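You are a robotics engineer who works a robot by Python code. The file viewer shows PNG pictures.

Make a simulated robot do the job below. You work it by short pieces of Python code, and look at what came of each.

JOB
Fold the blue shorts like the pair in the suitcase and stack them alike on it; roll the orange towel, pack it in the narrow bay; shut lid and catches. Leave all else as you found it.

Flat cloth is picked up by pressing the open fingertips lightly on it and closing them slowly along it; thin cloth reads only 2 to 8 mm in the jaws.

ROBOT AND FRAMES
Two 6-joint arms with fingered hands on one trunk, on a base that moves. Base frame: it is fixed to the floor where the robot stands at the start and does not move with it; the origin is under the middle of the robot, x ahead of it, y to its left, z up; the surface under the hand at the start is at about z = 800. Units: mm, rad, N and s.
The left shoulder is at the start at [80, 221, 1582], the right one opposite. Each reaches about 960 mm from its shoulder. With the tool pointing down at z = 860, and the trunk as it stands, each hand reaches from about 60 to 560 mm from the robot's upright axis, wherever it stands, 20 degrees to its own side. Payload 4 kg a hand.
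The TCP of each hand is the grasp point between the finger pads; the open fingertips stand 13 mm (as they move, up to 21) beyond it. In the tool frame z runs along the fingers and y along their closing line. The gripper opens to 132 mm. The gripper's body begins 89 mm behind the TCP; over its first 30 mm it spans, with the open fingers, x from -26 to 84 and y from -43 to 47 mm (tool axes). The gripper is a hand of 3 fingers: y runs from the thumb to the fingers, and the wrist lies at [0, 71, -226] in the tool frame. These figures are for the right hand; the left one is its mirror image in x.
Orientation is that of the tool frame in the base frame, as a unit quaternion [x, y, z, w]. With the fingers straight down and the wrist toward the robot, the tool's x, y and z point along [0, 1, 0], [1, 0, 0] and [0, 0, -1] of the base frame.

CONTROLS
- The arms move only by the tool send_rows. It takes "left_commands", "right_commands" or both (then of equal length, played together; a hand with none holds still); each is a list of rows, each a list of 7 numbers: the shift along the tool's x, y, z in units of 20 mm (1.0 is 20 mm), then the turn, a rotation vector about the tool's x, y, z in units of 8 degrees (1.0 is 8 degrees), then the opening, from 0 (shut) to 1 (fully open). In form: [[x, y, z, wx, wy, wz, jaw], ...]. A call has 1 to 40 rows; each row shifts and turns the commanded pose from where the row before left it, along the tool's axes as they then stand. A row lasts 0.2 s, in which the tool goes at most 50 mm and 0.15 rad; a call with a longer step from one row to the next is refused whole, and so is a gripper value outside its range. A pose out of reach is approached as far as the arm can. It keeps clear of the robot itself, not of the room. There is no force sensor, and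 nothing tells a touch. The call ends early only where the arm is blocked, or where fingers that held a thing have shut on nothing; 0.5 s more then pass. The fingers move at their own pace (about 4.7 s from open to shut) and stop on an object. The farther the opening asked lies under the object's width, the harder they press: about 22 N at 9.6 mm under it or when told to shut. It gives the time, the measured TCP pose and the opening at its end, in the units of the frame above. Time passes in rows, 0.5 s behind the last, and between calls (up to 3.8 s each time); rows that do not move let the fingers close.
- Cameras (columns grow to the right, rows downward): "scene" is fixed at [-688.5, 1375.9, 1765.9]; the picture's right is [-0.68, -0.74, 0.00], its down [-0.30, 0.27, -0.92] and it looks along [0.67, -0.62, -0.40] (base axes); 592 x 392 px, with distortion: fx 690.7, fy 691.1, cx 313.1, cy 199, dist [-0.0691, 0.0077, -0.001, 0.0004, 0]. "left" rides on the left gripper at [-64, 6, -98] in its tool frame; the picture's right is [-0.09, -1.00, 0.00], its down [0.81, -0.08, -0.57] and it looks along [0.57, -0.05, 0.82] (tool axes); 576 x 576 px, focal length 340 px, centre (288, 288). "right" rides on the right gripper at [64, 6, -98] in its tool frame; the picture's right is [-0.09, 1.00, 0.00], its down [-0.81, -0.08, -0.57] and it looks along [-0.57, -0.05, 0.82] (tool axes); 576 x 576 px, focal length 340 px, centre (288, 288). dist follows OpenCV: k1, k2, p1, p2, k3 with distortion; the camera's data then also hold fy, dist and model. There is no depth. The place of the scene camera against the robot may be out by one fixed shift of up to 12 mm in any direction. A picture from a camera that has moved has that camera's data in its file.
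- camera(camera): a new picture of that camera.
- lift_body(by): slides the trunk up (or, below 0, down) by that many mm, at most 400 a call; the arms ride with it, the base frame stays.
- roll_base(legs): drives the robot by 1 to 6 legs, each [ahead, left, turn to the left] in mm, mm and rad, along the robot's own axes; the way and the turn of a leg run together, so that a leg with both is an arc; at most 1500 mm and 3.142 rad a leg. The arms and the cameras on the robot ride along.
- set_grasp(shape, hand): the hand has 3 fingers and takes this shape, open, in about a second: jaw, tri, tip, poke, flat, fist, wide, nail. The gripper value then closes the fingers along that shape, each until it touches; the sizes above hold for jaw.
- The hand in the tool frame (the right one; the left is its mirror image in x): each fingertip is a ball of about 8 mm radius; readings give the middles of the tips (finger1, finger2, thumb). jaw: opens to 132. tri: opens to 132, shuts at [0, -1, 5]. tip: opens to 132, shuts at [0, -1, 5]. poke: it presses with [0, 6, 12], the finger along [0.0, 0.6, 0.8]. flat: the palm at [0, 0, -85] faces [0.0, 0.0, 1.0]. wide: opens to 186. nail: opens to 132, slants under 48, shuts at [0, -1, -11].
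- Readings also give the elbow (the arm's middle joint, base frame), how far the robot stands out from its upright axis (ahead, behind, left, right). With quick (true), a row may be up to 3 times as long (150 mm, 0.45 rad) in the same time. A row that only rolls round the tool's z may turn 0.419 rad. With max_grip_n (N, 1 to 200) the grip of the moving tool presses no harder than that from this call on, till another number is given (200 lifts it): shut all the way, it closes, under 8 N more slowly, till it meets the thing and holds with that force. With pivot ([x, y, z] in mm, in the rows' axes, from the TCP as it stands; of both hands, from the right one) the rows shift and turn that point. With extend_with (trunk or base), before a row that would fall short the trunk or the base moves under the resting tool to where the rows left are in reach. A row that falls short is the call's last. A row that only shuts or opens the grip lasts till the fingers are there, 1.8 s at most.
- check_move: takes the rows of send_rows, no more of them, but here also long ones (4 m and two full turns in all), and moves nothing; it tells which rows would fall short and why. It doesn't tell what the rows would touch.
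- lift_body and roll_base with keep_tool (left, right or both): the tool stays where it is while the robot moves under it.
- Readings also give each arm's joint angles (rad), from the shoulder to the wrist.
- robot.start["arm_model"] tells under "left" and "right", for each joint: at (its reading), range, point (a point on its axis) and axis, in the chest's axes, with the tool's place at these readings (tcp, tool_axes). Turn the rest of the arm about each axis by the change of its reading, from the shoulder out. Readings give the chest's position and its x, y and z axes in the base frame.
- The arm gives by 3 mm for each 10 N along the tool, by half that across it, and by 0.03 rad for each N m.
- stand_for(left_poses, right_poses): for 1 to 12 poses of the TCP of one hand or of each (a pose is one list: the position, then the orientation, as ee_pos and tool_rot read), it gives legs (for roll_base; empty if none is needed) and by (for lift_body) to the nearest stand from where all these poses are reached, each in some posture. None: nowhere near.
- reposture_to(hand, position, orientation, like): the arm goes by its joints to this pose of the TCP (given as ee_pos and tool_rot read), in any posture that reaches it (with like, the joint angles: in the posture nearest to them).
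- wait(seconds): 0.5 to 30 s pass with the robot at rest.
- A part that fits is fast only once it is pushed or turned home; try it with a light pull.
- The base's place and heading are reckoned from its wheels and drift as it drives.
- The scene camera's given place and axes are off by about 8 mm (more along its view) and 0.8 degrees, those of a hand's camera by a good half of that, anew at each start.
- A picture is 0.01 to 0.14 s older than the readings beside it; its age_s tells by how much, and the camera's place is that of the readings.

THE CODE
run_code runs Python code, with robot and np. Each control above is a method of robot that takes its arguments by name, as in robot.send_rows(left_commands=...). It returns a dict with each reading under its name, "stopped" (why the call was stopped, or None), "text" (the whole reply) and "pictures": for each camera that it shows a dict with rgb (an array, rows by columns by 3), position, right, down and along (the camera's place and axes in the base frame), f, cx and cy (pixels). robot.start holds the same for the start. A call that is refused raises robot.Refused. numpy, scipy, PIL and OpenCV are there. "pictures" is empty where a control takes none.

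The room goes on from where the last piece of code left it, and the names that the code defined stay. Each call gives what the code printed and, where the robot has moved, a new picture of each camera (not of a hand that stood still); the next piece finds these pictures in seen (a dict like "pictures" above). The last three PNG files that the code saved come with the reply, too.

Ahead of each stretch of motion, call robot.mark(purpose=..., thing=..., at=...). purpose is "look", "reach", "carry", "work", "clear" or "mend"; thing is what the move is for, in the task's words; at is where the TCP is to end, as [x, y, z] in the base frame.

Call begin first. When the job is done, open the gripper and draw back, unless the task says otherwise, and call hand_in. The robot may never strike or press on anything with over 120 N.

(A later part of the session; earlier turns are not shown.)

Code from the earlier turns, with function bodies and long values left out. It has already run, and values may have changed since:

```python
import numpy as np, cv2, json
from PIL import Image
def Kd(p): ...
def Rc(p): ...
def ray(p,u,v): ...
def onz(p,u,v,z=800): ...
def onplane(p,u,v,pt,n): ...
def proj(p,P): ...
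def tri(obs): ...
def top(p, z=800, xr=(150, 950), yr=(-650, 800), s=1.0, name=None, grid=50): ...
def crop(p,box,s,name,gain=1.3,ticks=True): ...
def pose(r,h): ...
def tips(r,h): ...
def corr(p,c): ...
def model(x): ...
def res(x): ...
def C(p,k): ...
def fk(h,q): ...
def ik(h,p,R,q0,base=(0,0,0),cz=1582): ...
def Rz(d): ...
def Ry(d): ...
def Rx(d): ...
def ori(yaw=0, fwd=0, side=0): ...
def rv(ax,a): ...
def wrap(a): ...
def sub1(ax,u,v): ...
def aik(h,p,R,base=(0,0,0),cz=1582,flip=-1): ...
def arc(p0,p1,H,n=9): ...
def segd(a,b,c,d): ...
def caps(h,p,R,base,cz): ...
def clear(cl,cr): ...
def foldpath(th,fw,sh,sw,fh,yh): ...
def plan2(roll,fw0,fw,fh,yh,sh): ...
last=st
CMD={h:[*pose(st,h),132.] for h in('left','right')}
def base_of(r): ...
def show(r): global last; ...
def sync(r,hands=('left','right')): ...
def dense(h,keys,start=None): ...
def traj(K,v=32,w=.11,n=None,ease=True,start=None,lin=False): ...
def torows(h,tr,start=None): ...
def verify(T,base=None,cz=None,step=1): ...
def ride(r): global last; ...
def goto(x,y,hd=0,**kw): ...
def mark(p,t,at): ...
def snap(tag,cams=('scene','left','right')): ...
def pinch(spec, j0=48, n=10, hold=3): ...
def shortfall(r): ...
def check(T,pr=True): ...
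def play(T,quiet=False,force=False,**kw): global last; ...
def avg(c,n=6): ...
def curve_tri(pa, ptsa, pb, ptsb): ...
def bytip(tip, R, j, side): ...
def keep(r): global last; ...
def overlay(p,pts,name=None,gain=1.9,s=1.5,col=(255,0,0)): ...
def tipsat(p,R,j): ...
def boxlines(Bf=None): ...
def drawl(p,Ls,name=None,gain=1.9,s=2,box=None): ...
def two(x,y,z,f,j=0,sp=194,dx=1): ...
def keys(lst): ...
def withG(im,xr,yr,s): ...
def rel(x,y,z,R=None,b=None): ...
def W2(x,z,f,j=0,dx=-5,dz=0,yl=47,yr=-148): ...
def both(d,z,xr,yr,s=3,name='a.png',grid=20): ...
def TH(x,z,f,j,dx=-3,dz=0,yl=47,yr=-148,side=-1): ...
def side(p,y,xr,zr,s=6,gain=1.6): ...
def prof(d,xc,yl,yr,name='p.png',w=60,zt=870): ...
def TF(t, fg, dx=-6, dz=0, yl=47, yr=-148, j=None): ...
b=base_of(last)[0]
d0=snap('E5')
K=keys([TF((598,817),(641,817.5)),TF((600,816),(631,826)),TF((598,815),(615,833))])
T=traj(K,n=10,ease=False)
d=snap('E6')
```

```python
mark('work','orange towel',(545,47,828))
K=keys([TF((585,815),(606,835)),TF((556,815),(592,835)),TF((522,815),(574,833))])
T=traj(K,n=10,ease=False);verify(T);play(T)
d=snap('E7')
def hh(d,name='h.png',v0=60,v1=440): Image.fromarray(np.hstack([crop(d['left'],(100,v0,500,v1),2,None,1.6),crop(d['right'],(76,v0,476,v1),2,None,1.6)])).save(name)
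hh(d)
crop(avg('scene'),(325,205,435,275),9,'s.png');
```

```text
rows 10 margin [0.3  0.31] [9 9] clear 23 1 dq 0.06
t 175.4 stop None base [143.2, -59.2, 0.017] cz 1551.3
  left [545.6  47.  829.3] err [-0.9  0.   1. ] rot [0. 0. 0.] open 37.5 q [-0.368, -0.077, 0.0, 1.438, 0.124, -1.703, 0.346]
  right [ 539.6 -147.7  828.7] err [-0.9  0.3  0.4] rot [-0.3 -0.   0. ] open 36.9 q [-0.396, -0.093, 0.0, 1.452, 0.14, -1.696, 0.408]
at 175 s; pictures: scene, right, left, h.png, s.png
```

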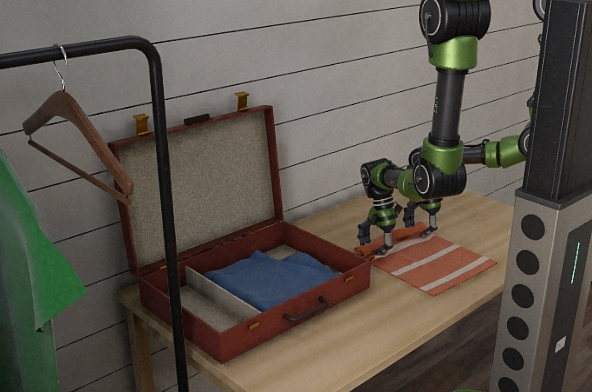

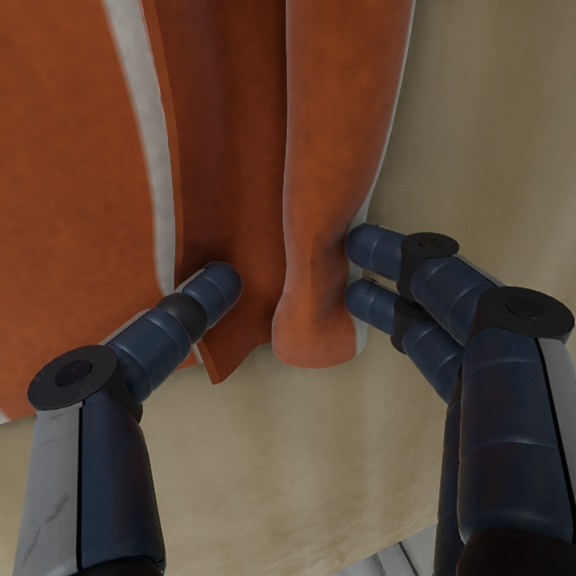

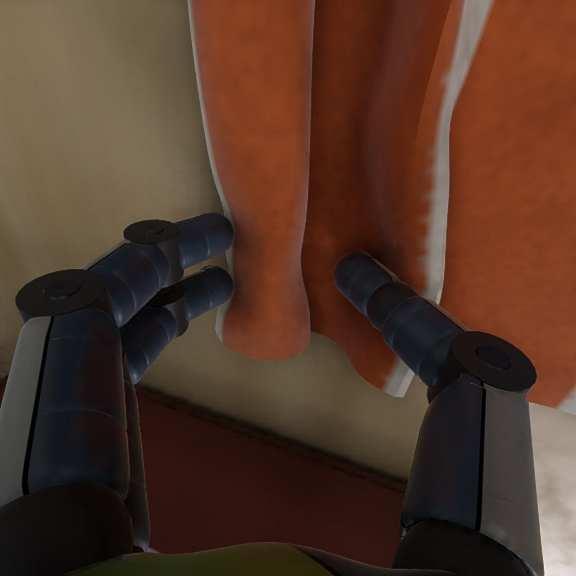

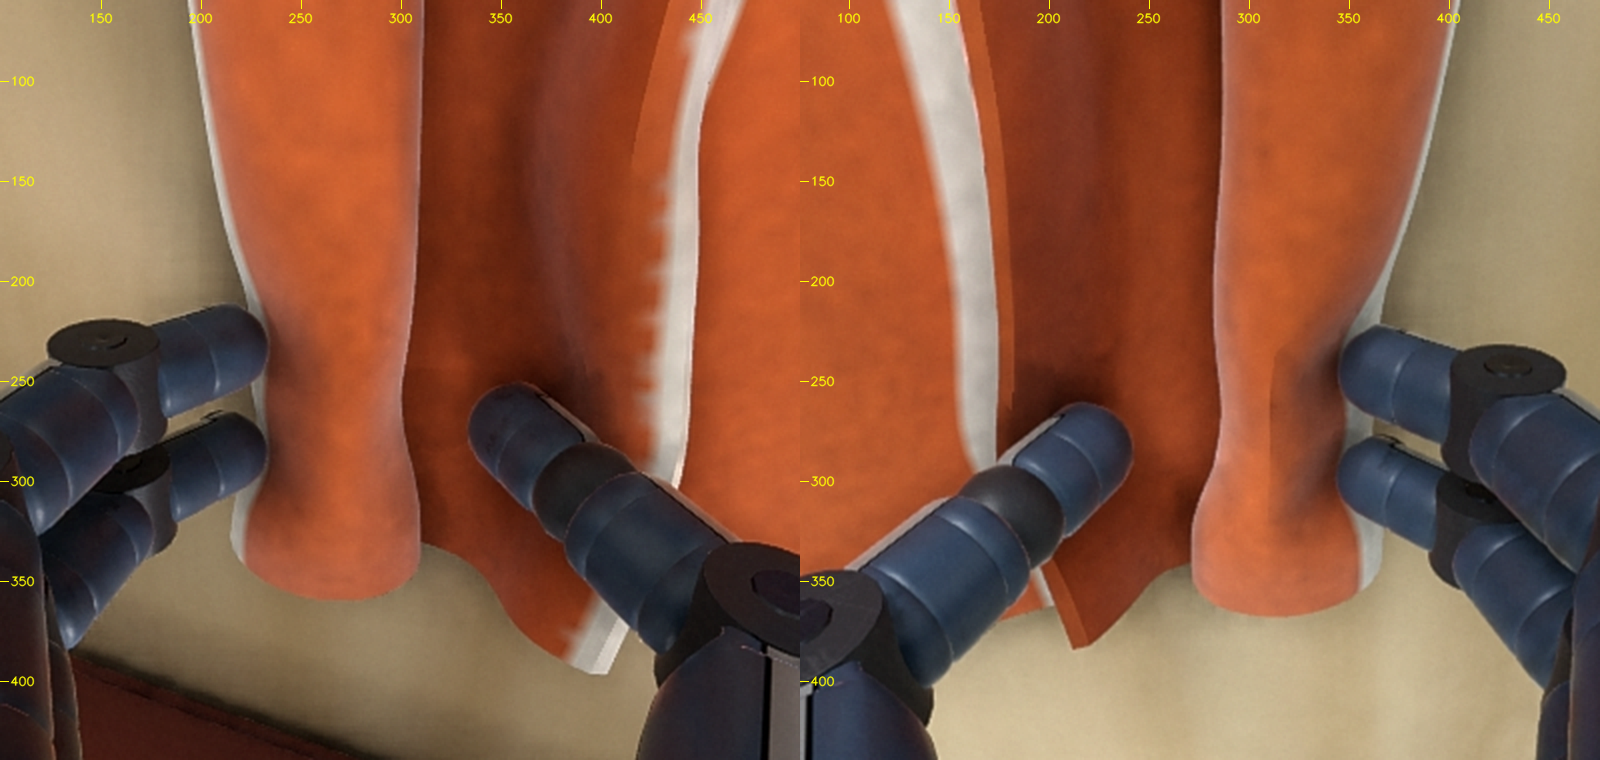

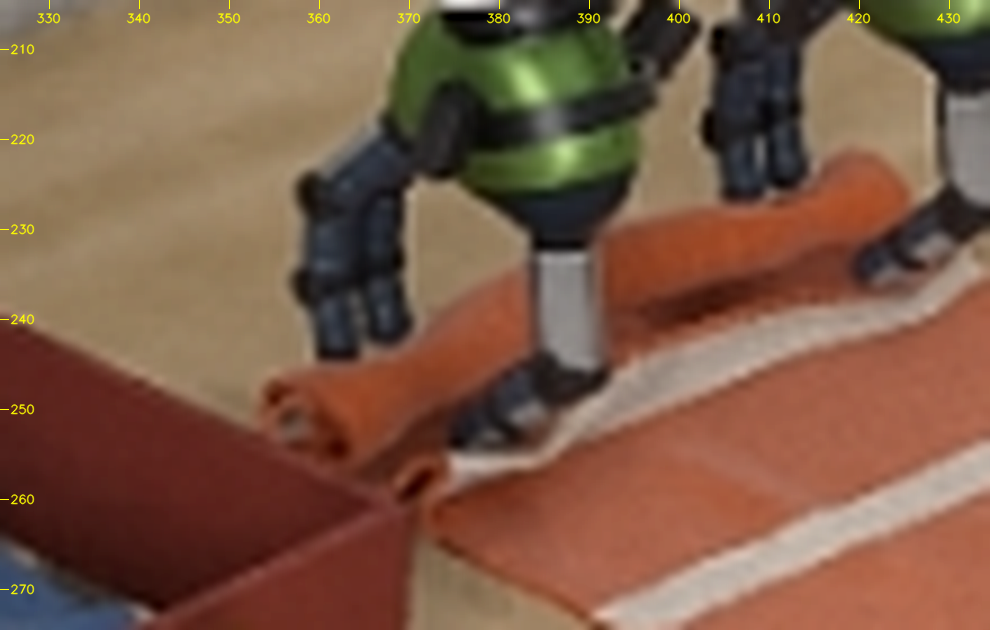

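```python
mark('mend','orange towel',(566,47,860))
K=keys([TF((523,828),(577,845)),TF((534,852),(596,862))])
T=traj(K,v=14,w=.1);verify(T);play(T)
d=snap('E8')
both(d,818,(460,640),(-230,130),s=3,name='a.png')
prof(d,550,92,-195,w=70)
crop(avg('scene'),(325,205,435,275),9,'s.png');
```

```text
rows 5 margin [0.05 0.06] [4 4] clear 23 0 dq 0.08
t 177.0 stop None base [143.2, -59.2, 0.017] cz 1551.3
  left [563.   46.7 862.1] err [-1.3 -0.3  0.7] rot [-0.2  0.1 -0. ] open 45.3 q [-0.316, 0.049, 0.0, 1.391, 0.166, -1.953, 0.319]
  right [ 557.3 -148.2  862.3] err [-1.  -0.2  0.9] rot [-0.  -0.1  0.1] open 44.7 q [-0.333, 0.028, 0.0, 1.417, 0.187, -1.948, 0.372]
at 177 s; pictures: scene, right, left, a.png, p.png, s.png
```

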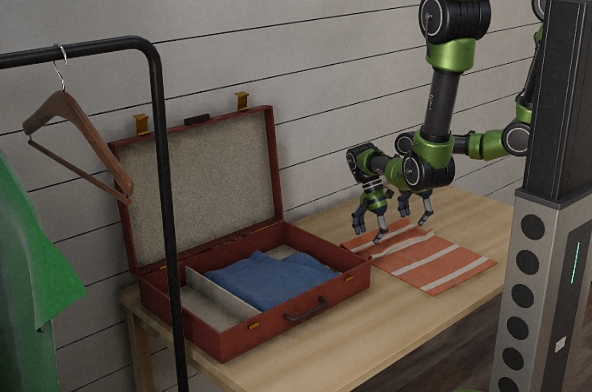

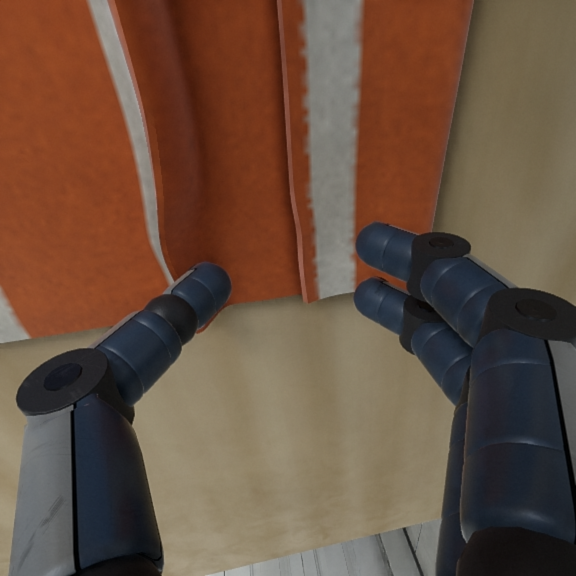

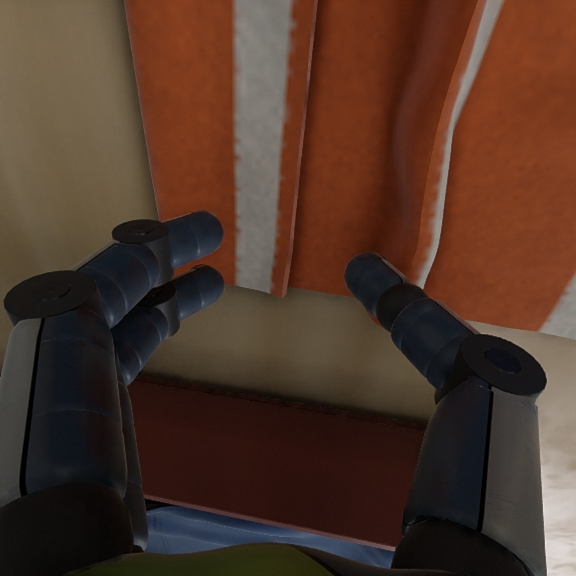

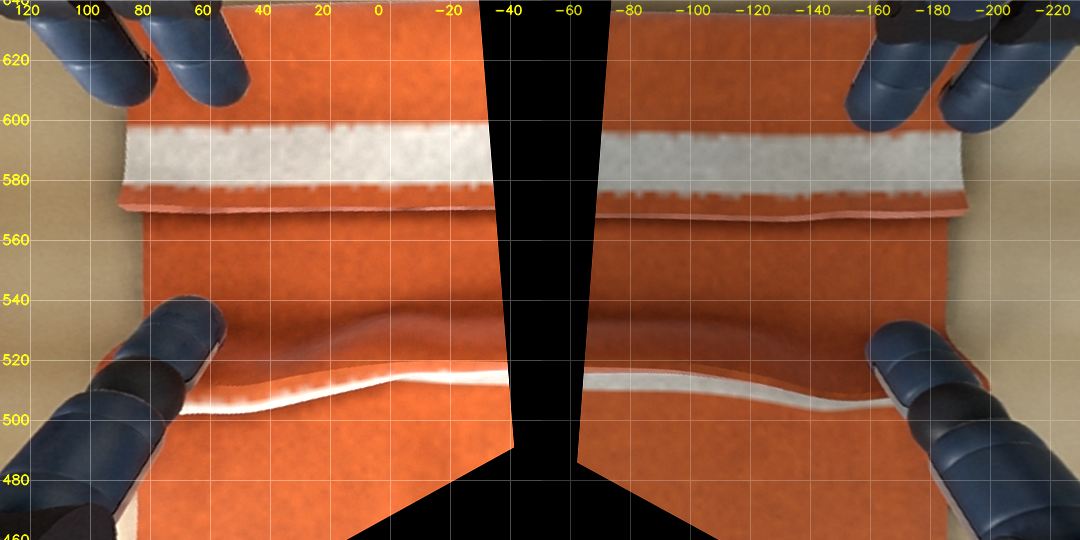

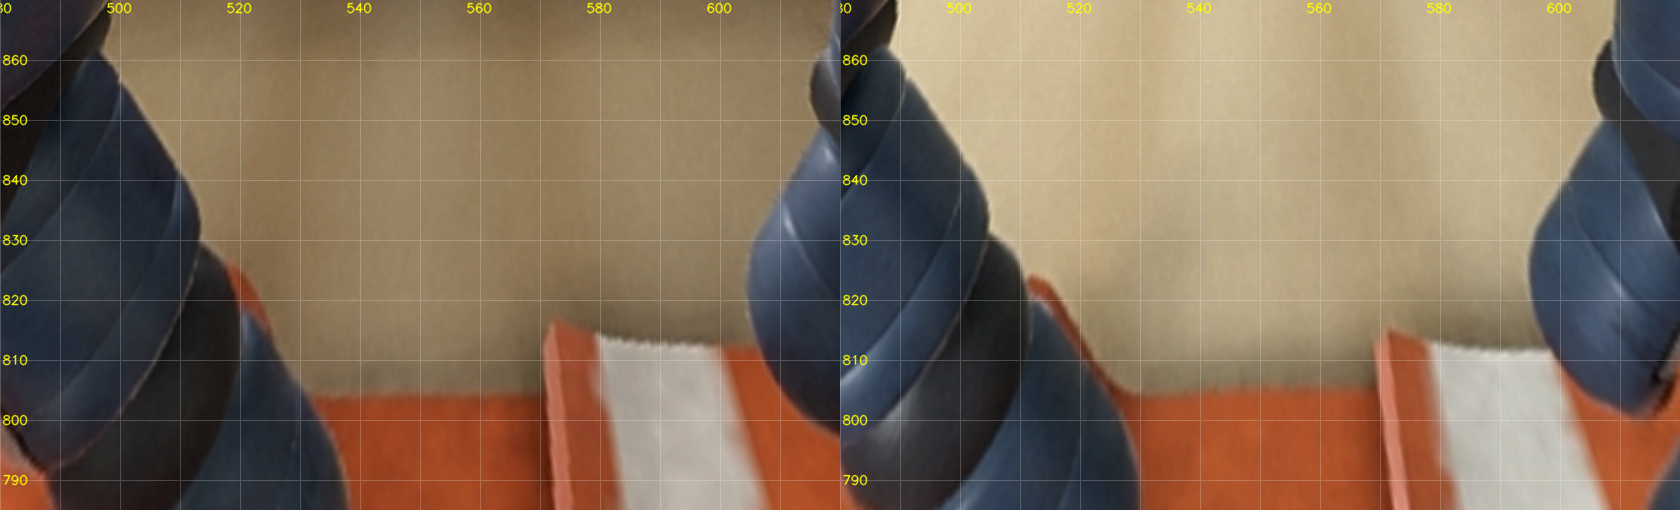

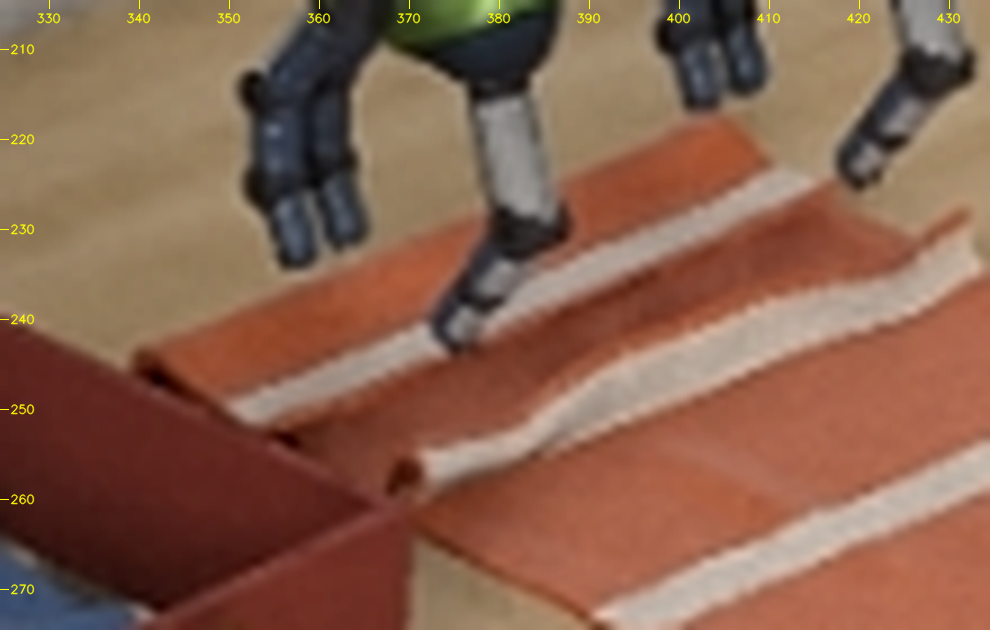

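```python
mark('mend','orange towel',(630,47,818))
K=keys([TF((596,840),(654,843),dx=-3),TF((603,826),(657,826),dx=-3),TF((603,814.8),(657,812.8),dx=-3)])
T=traj(K,v=22,w=.1);verify(T);play(T,quiet=True)
K=keys([TF((603.5,814.8),(646,813.2),dx=-3),TF((606,814.8),(637,815),dx=-3),TF((608,814.8),(630,816.4),dx=-3)])
T=traj(K,n=8,ease=False,lin=True)
for h in T: T[h]+=[(T[h][-1][0],T[h][-1][1],0)]*2
play(T)
d=snap('E9');hh(d)
crop(avg('scene'),(325,205,435,275),9,'s.png');
```

```text
rows 6 margin [0.03 0.05] [5 0] clear 23 3 dq 0.26
t 181.8 stop None base [143.2, -59.2, 0.017] cz 1551.3
  left [617.7  46.8 820.7] err [-1.  -0.2  0.6] rot [ 0.1  0.2 -0.1] open 11.1 q [-0.271, 0.326, 0.0, 0.883, 0.15, -1.819, 0.244]
  right [ 615.6 -148.   820.7] err [-0.1  0.   0.6] rot [-0.1 -0.1  0.1] open 8.4 q [-0.276, 0.304, 0.0, 0.92, 0.171, -1.82, 0.283]
at 182 s; pictures: scene, right, left, h.png, s.png
```

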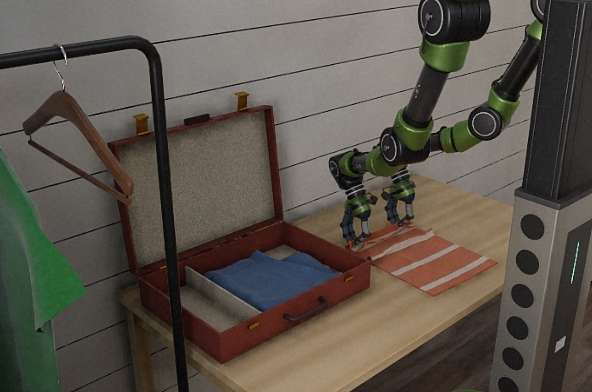

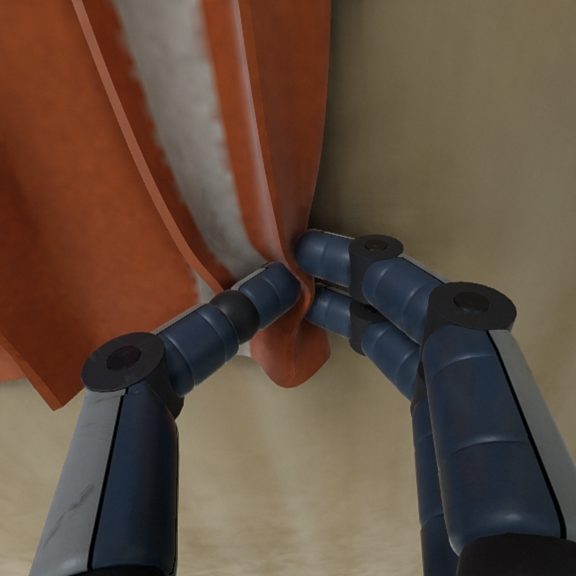

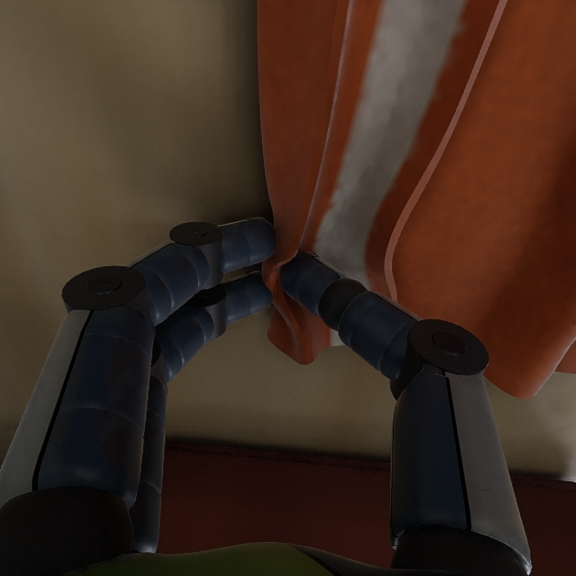

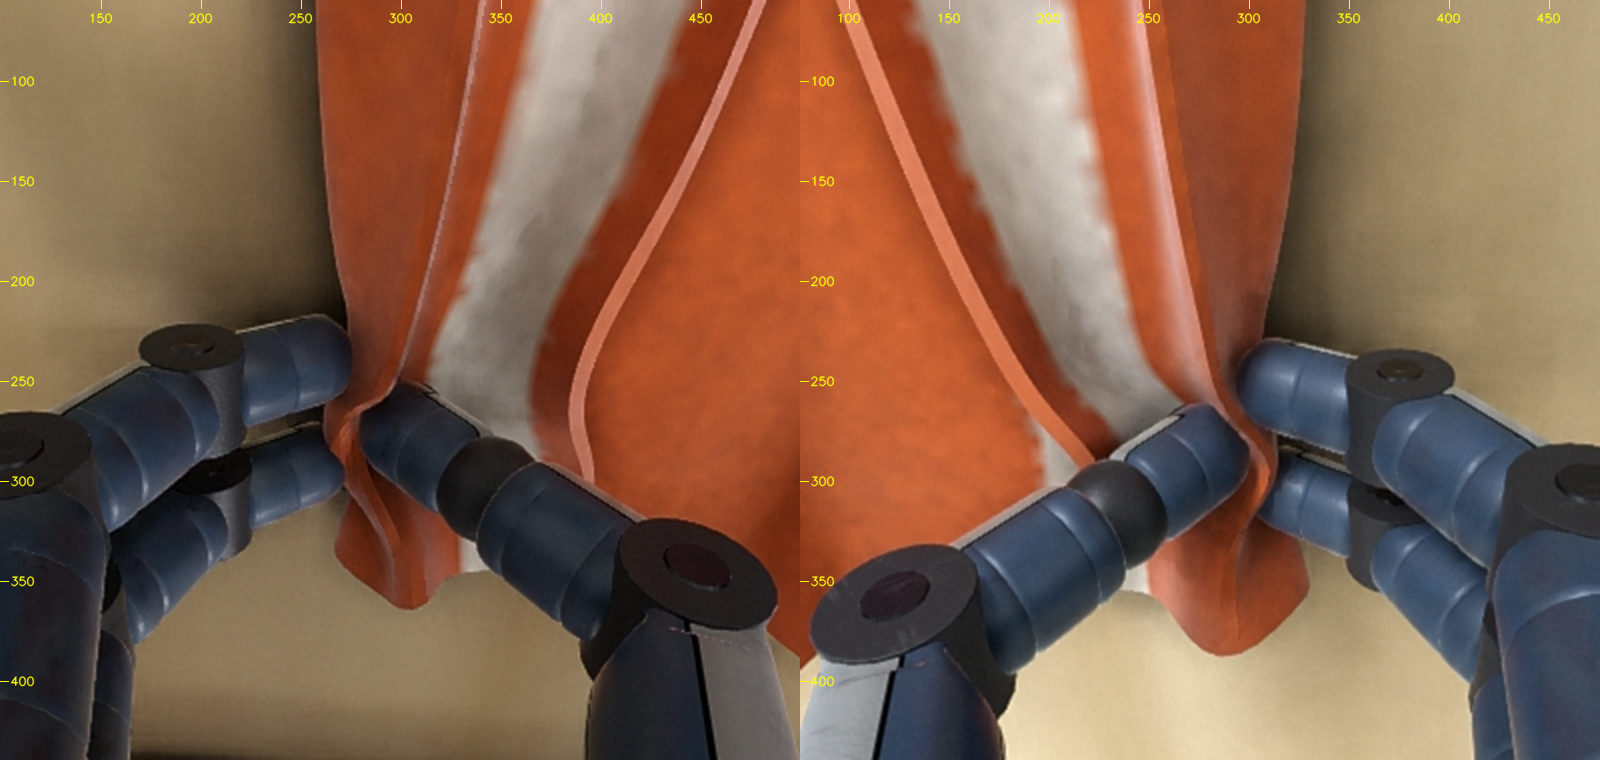

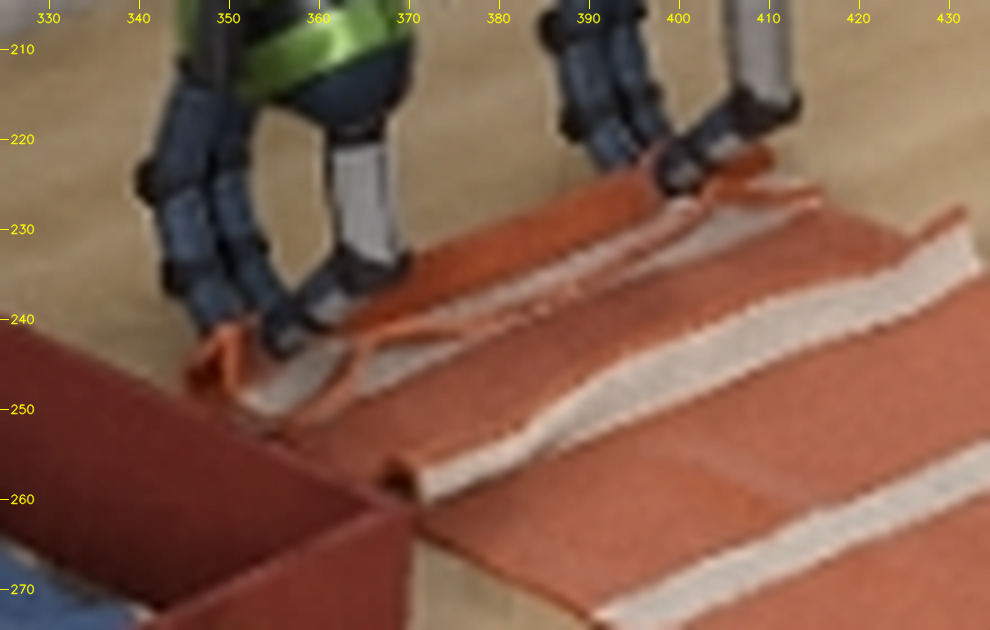

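```python
mark('work','orange towel',(642,47,862))
K=keys([W2(640,827,12,dx=-3),W2(678,829,22,dx=-3),W2(668,850,30,dx=-3),W2(642,864,40,dx=-3)])
T=traj(K,v=16,w=.1);verify(T);play(T)
d=snap('E10');hh(d)
crop(avg('scene'),(315,195,425,265),9,'s.png');
```

```text
rows 9 margin [0.22 0.21] [0 0] clear 23 2 dq 0.17
t 184.1 stop None base [143.2, -59.2, 0.017] cz 1551.4
  left [641.2  46.6 865. ] err [-0.8 -0.4  1. ] rot [0.  0.3 0. ] open 11.1 q [-0.356, -0.056, 0.0, 1.471, 0.003, -1.421, 0.339]
  right [ 638.7 -148.   864.9] err [-0.3  0.   0.9] rot [-0.4  0.2 -0.1] open 8.4 q [-0.379, -0.066, 0.0, 1.482, -0.005, -1.419, 0.396]
at 184 s; pictures: scene, right, left, h.png, s.png
```

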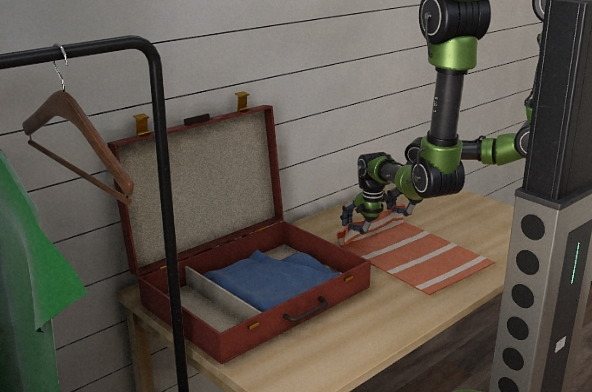

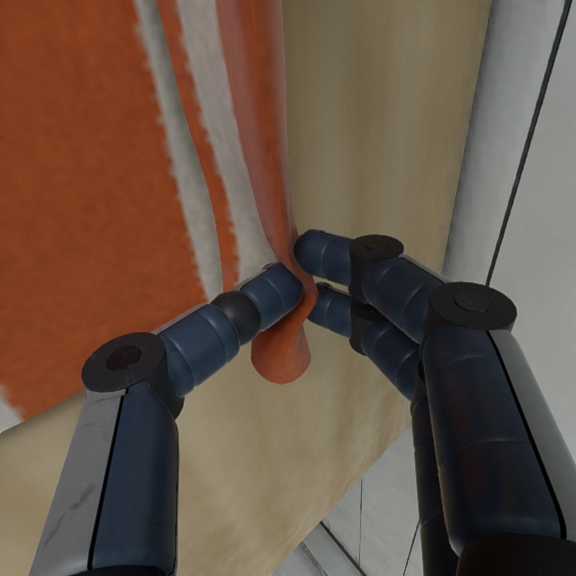

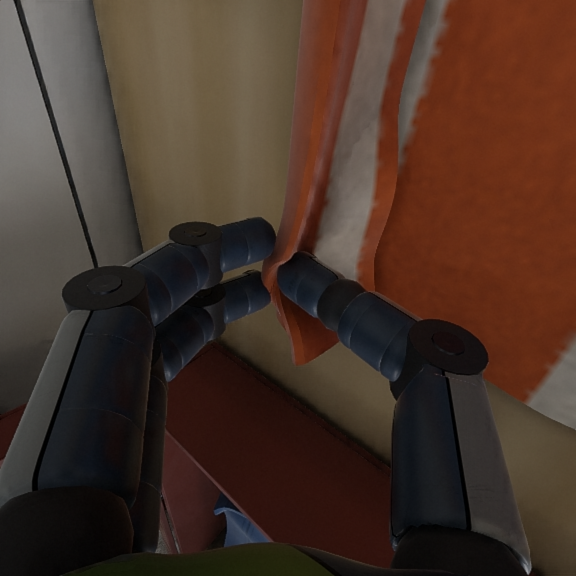

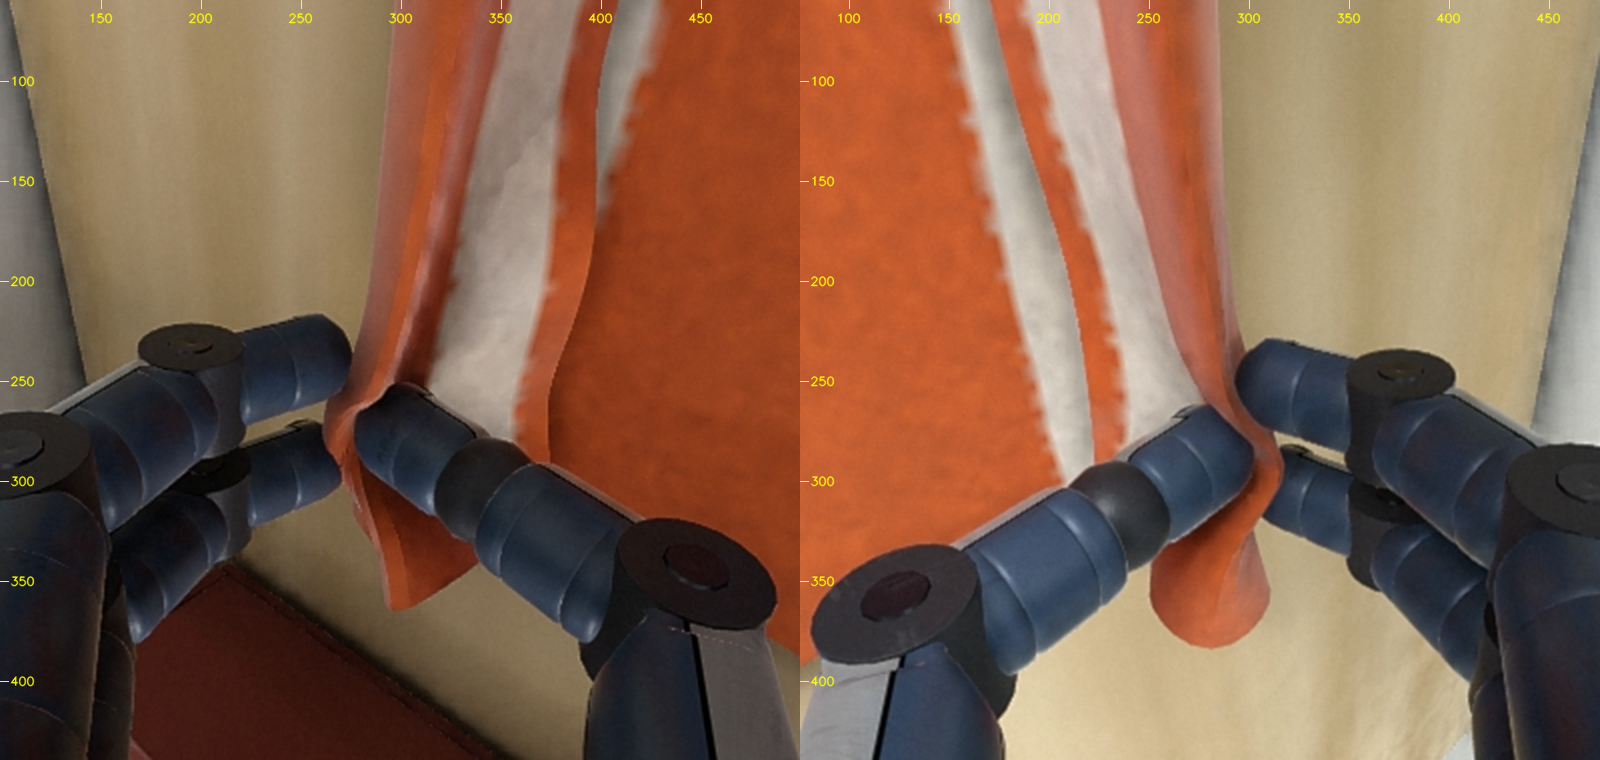

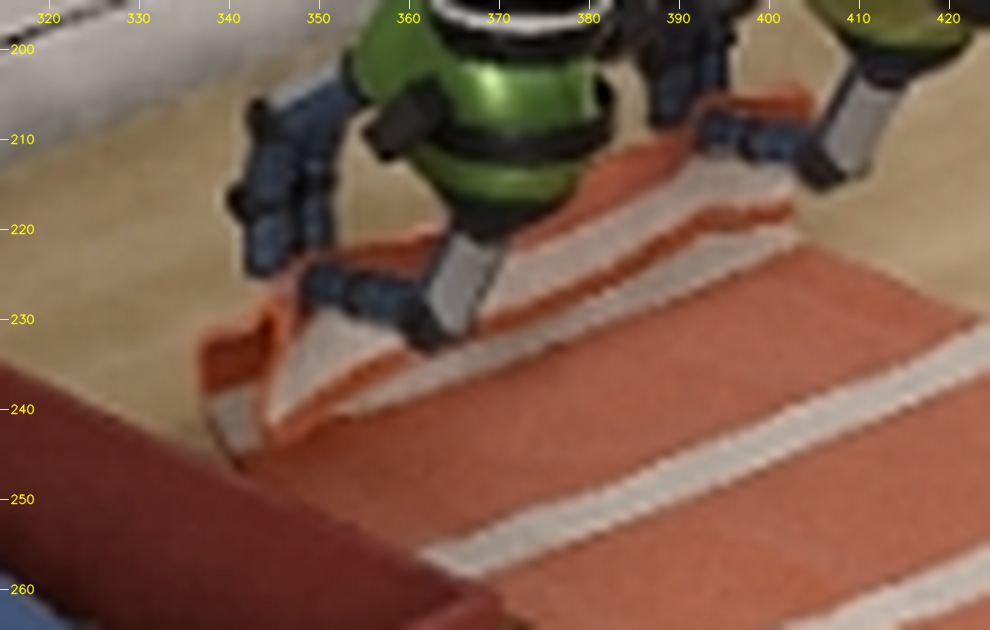

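```python
both(d,803.7,(500,700),(-230,130),s=3,name='a.png')
S=C(avg('scene'),'scene')
Image.fromarray(np.hstack([side(S,80,(560,700),(785,880),s=5),side(S,-207,(560,700),(785,880),s=5)])).save('p.png')
top(S,803.7,(200,720),(-260,140),s=2,name='t.png');
```

```text
at 184 s; pictures: a.png, p.png, t.png
```

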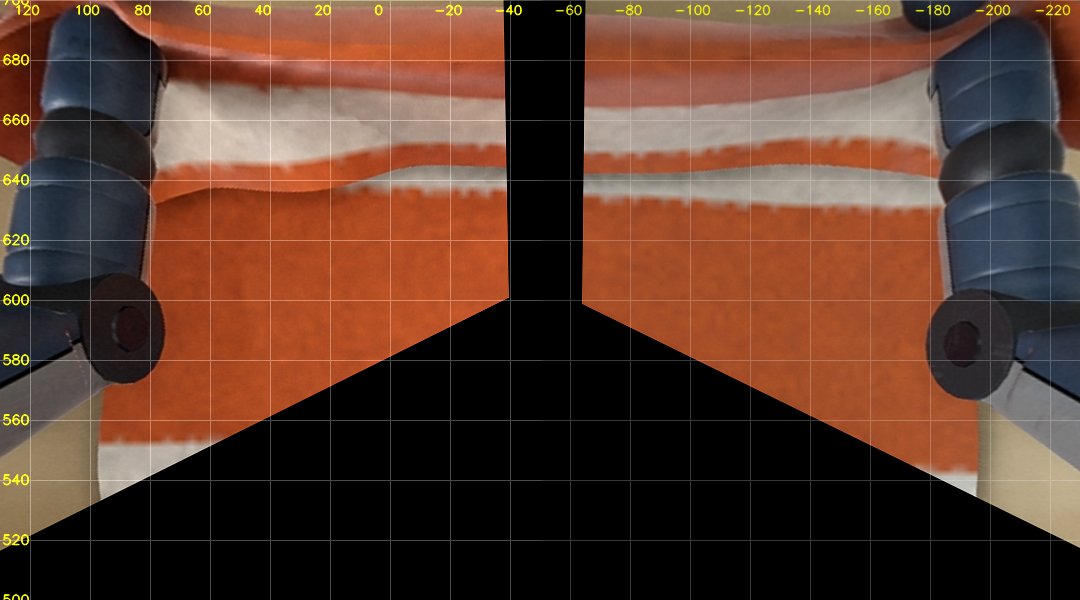

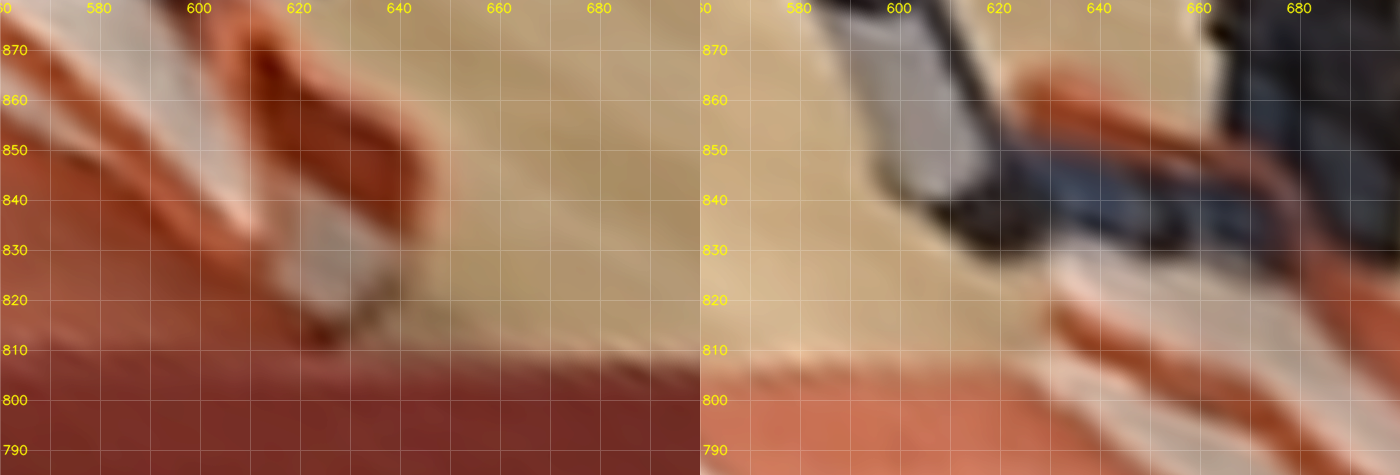

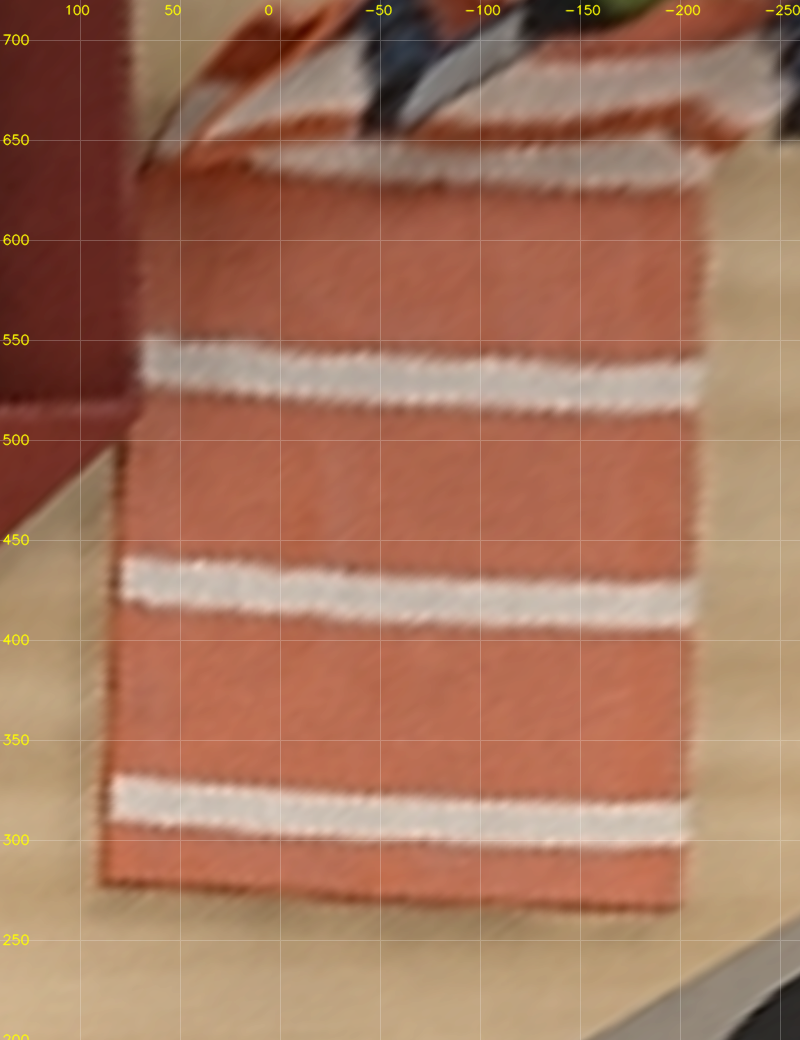

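```python
def YY(x): return dict(yl=47+.035*(640-x),yr=-148+.035*(640-x))
def WT(x,z,f,j=0,dx=-7): return W2(x,z,f,j,dx=dx,**YY(x))
mark('work','orange towel',(608,48,830))
K=keys([WT(636,855,58,dx=-4),WT(626,841,61,dx=-5),WT(608,830,58,dx=-6)])
T=traj(K,v=10,w=.09);verify(T);play(T)
d=snap('E11');hh(d)
crop(avg('scene'),(315,200,425,270),9,'s.png');
```

```text
rows 9 margin [0.64 0.64] [0 0] clear 23 0 dq 0.13
t 186.7 stop None base [143.2, -59.2, 0.017] cz 1551.3
  left [607.1  47.5 830.7] err [-0.9 -0.6  0.7] rot [ 0.1  0.  -0. ] open 11.1 q [-0.482, -0.216, 0.0, 1.393, -0.18, -0.904, 0.555]
  right [ 601.6 -147.   831. ] err [-0.4 -0.1  1. ] rot [ 0.  -0.2  0. ] open 8.7 q [-0.531, -0.227, 0.0, 1.4, -0.208, -0.909, 0.653]
at 187 s; pictures: scene, right, left, h.png, s.png
```

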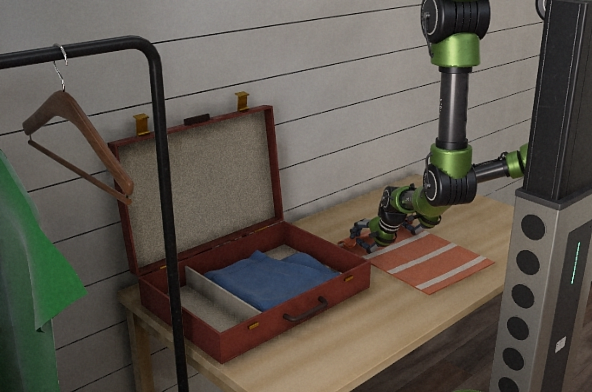

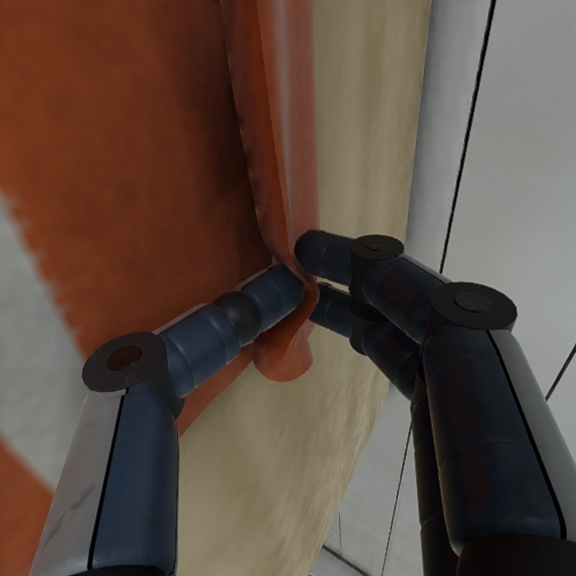

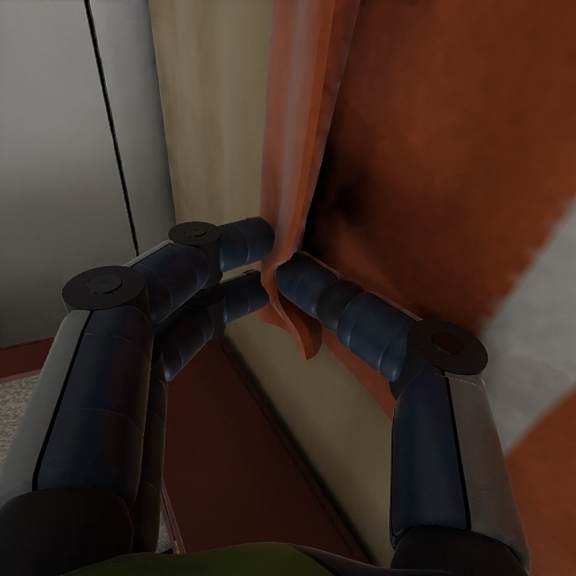

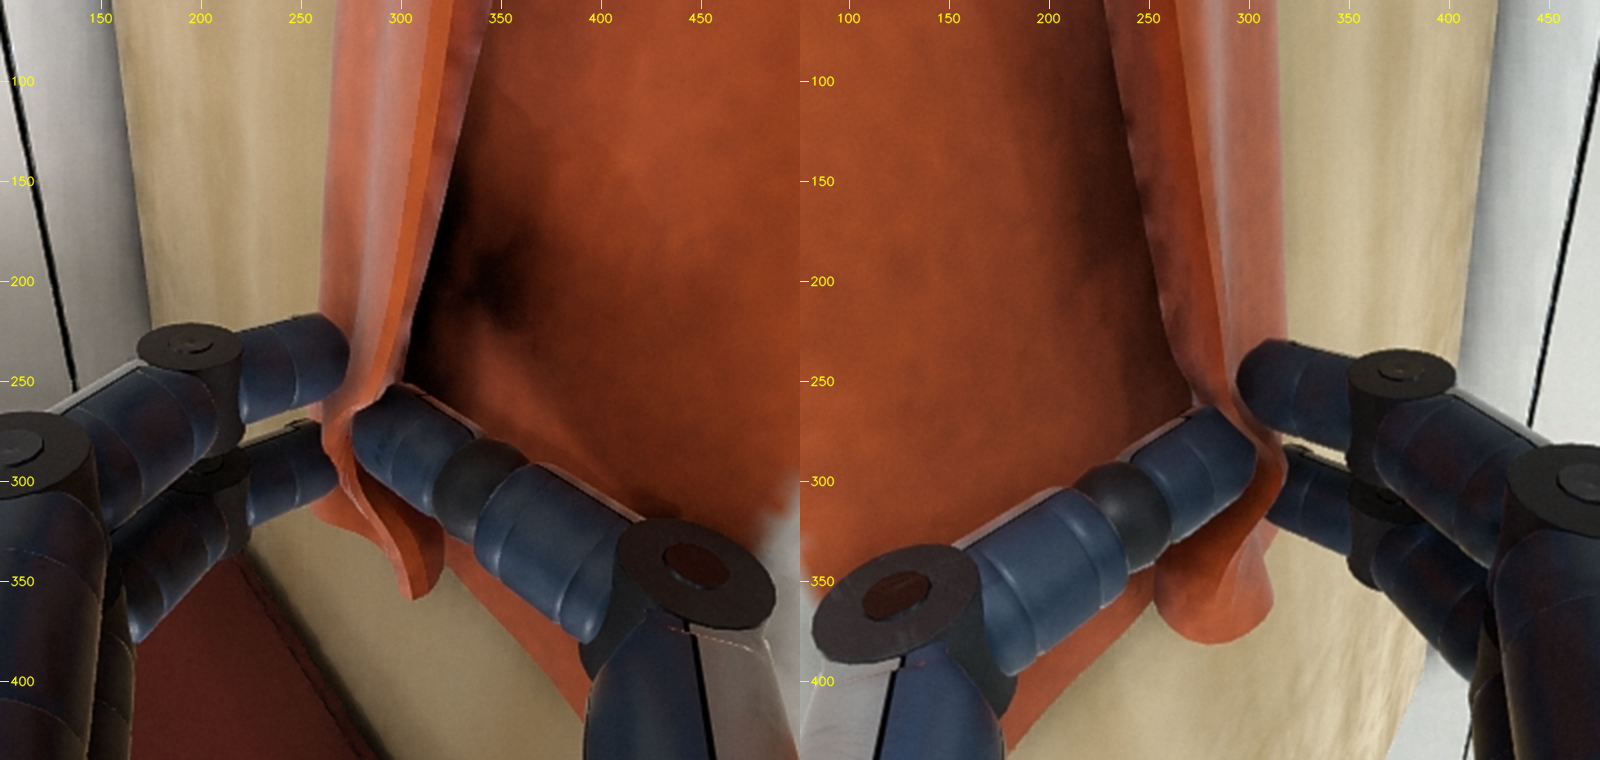

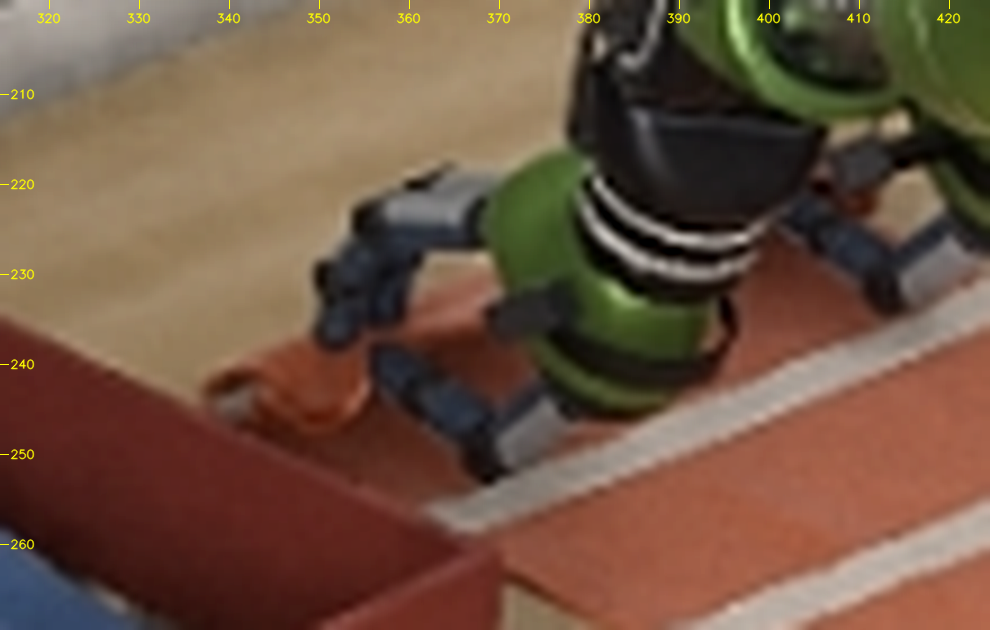

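```python
def TT(t,fg,dx=-7,j=None): return TF(t,fg,dx=dx,j=j,**YY((t[0]+fg[0])/2))
def THT(x,z,f,j,dx=-7): return TH(x,z,f,j,dx=dx,**YY(x))
th=tipsat(*CMD['left'][:2],10)[2];print(th)
mark('clear','orange towel',(620,48,868))
T=traj(keys([THT(th[0],th[2],57,24,dx=-6)]),n=3,ease=False,lin=True);play(T,quiet=True)
K=keys([THT(th[0]-22,th[2],50,36),THT(th[0]-29,th[2]+18,38,52),THT(584,852,16,66)])
T=traj(K,v=14,w=.1);verify(T);play(T)
d=snap('E12')
both(d,815,(520,700),(-230,130),s=3,name='a.png')
prof(d,625,93,-196,w=70)
crop(avg('scene'),(315,200,425,270),9,'s.png');
```

```text
[604.14  48.12 815.9 ]
rows 9 margin [0.16 0.16] [8 8] clear 23 0 dq 0.15
t 190.3 stop None base [143.2, -59.2, 0.017] cz 1551.3
  left [621.7  48.5 868.5] err [-0.8 -0.5  0.8] rot [-0.2  0.2 -0.1] open 65.7 q [-0.29, 0.126, 0.0, 1.326, 0.117, -1.857, 0.281]
  right [ 614.5 -146.   868.5] err [-1.   0.   0.8] rot [-0.2 -0.  -0. ] open 65.4 q [-0.316, 0.101, 0.0, 1.356, 0.134, -1.854, 0.349]
at 190 s; pictures: scene, right, left, a.png, p.png, s.png
```

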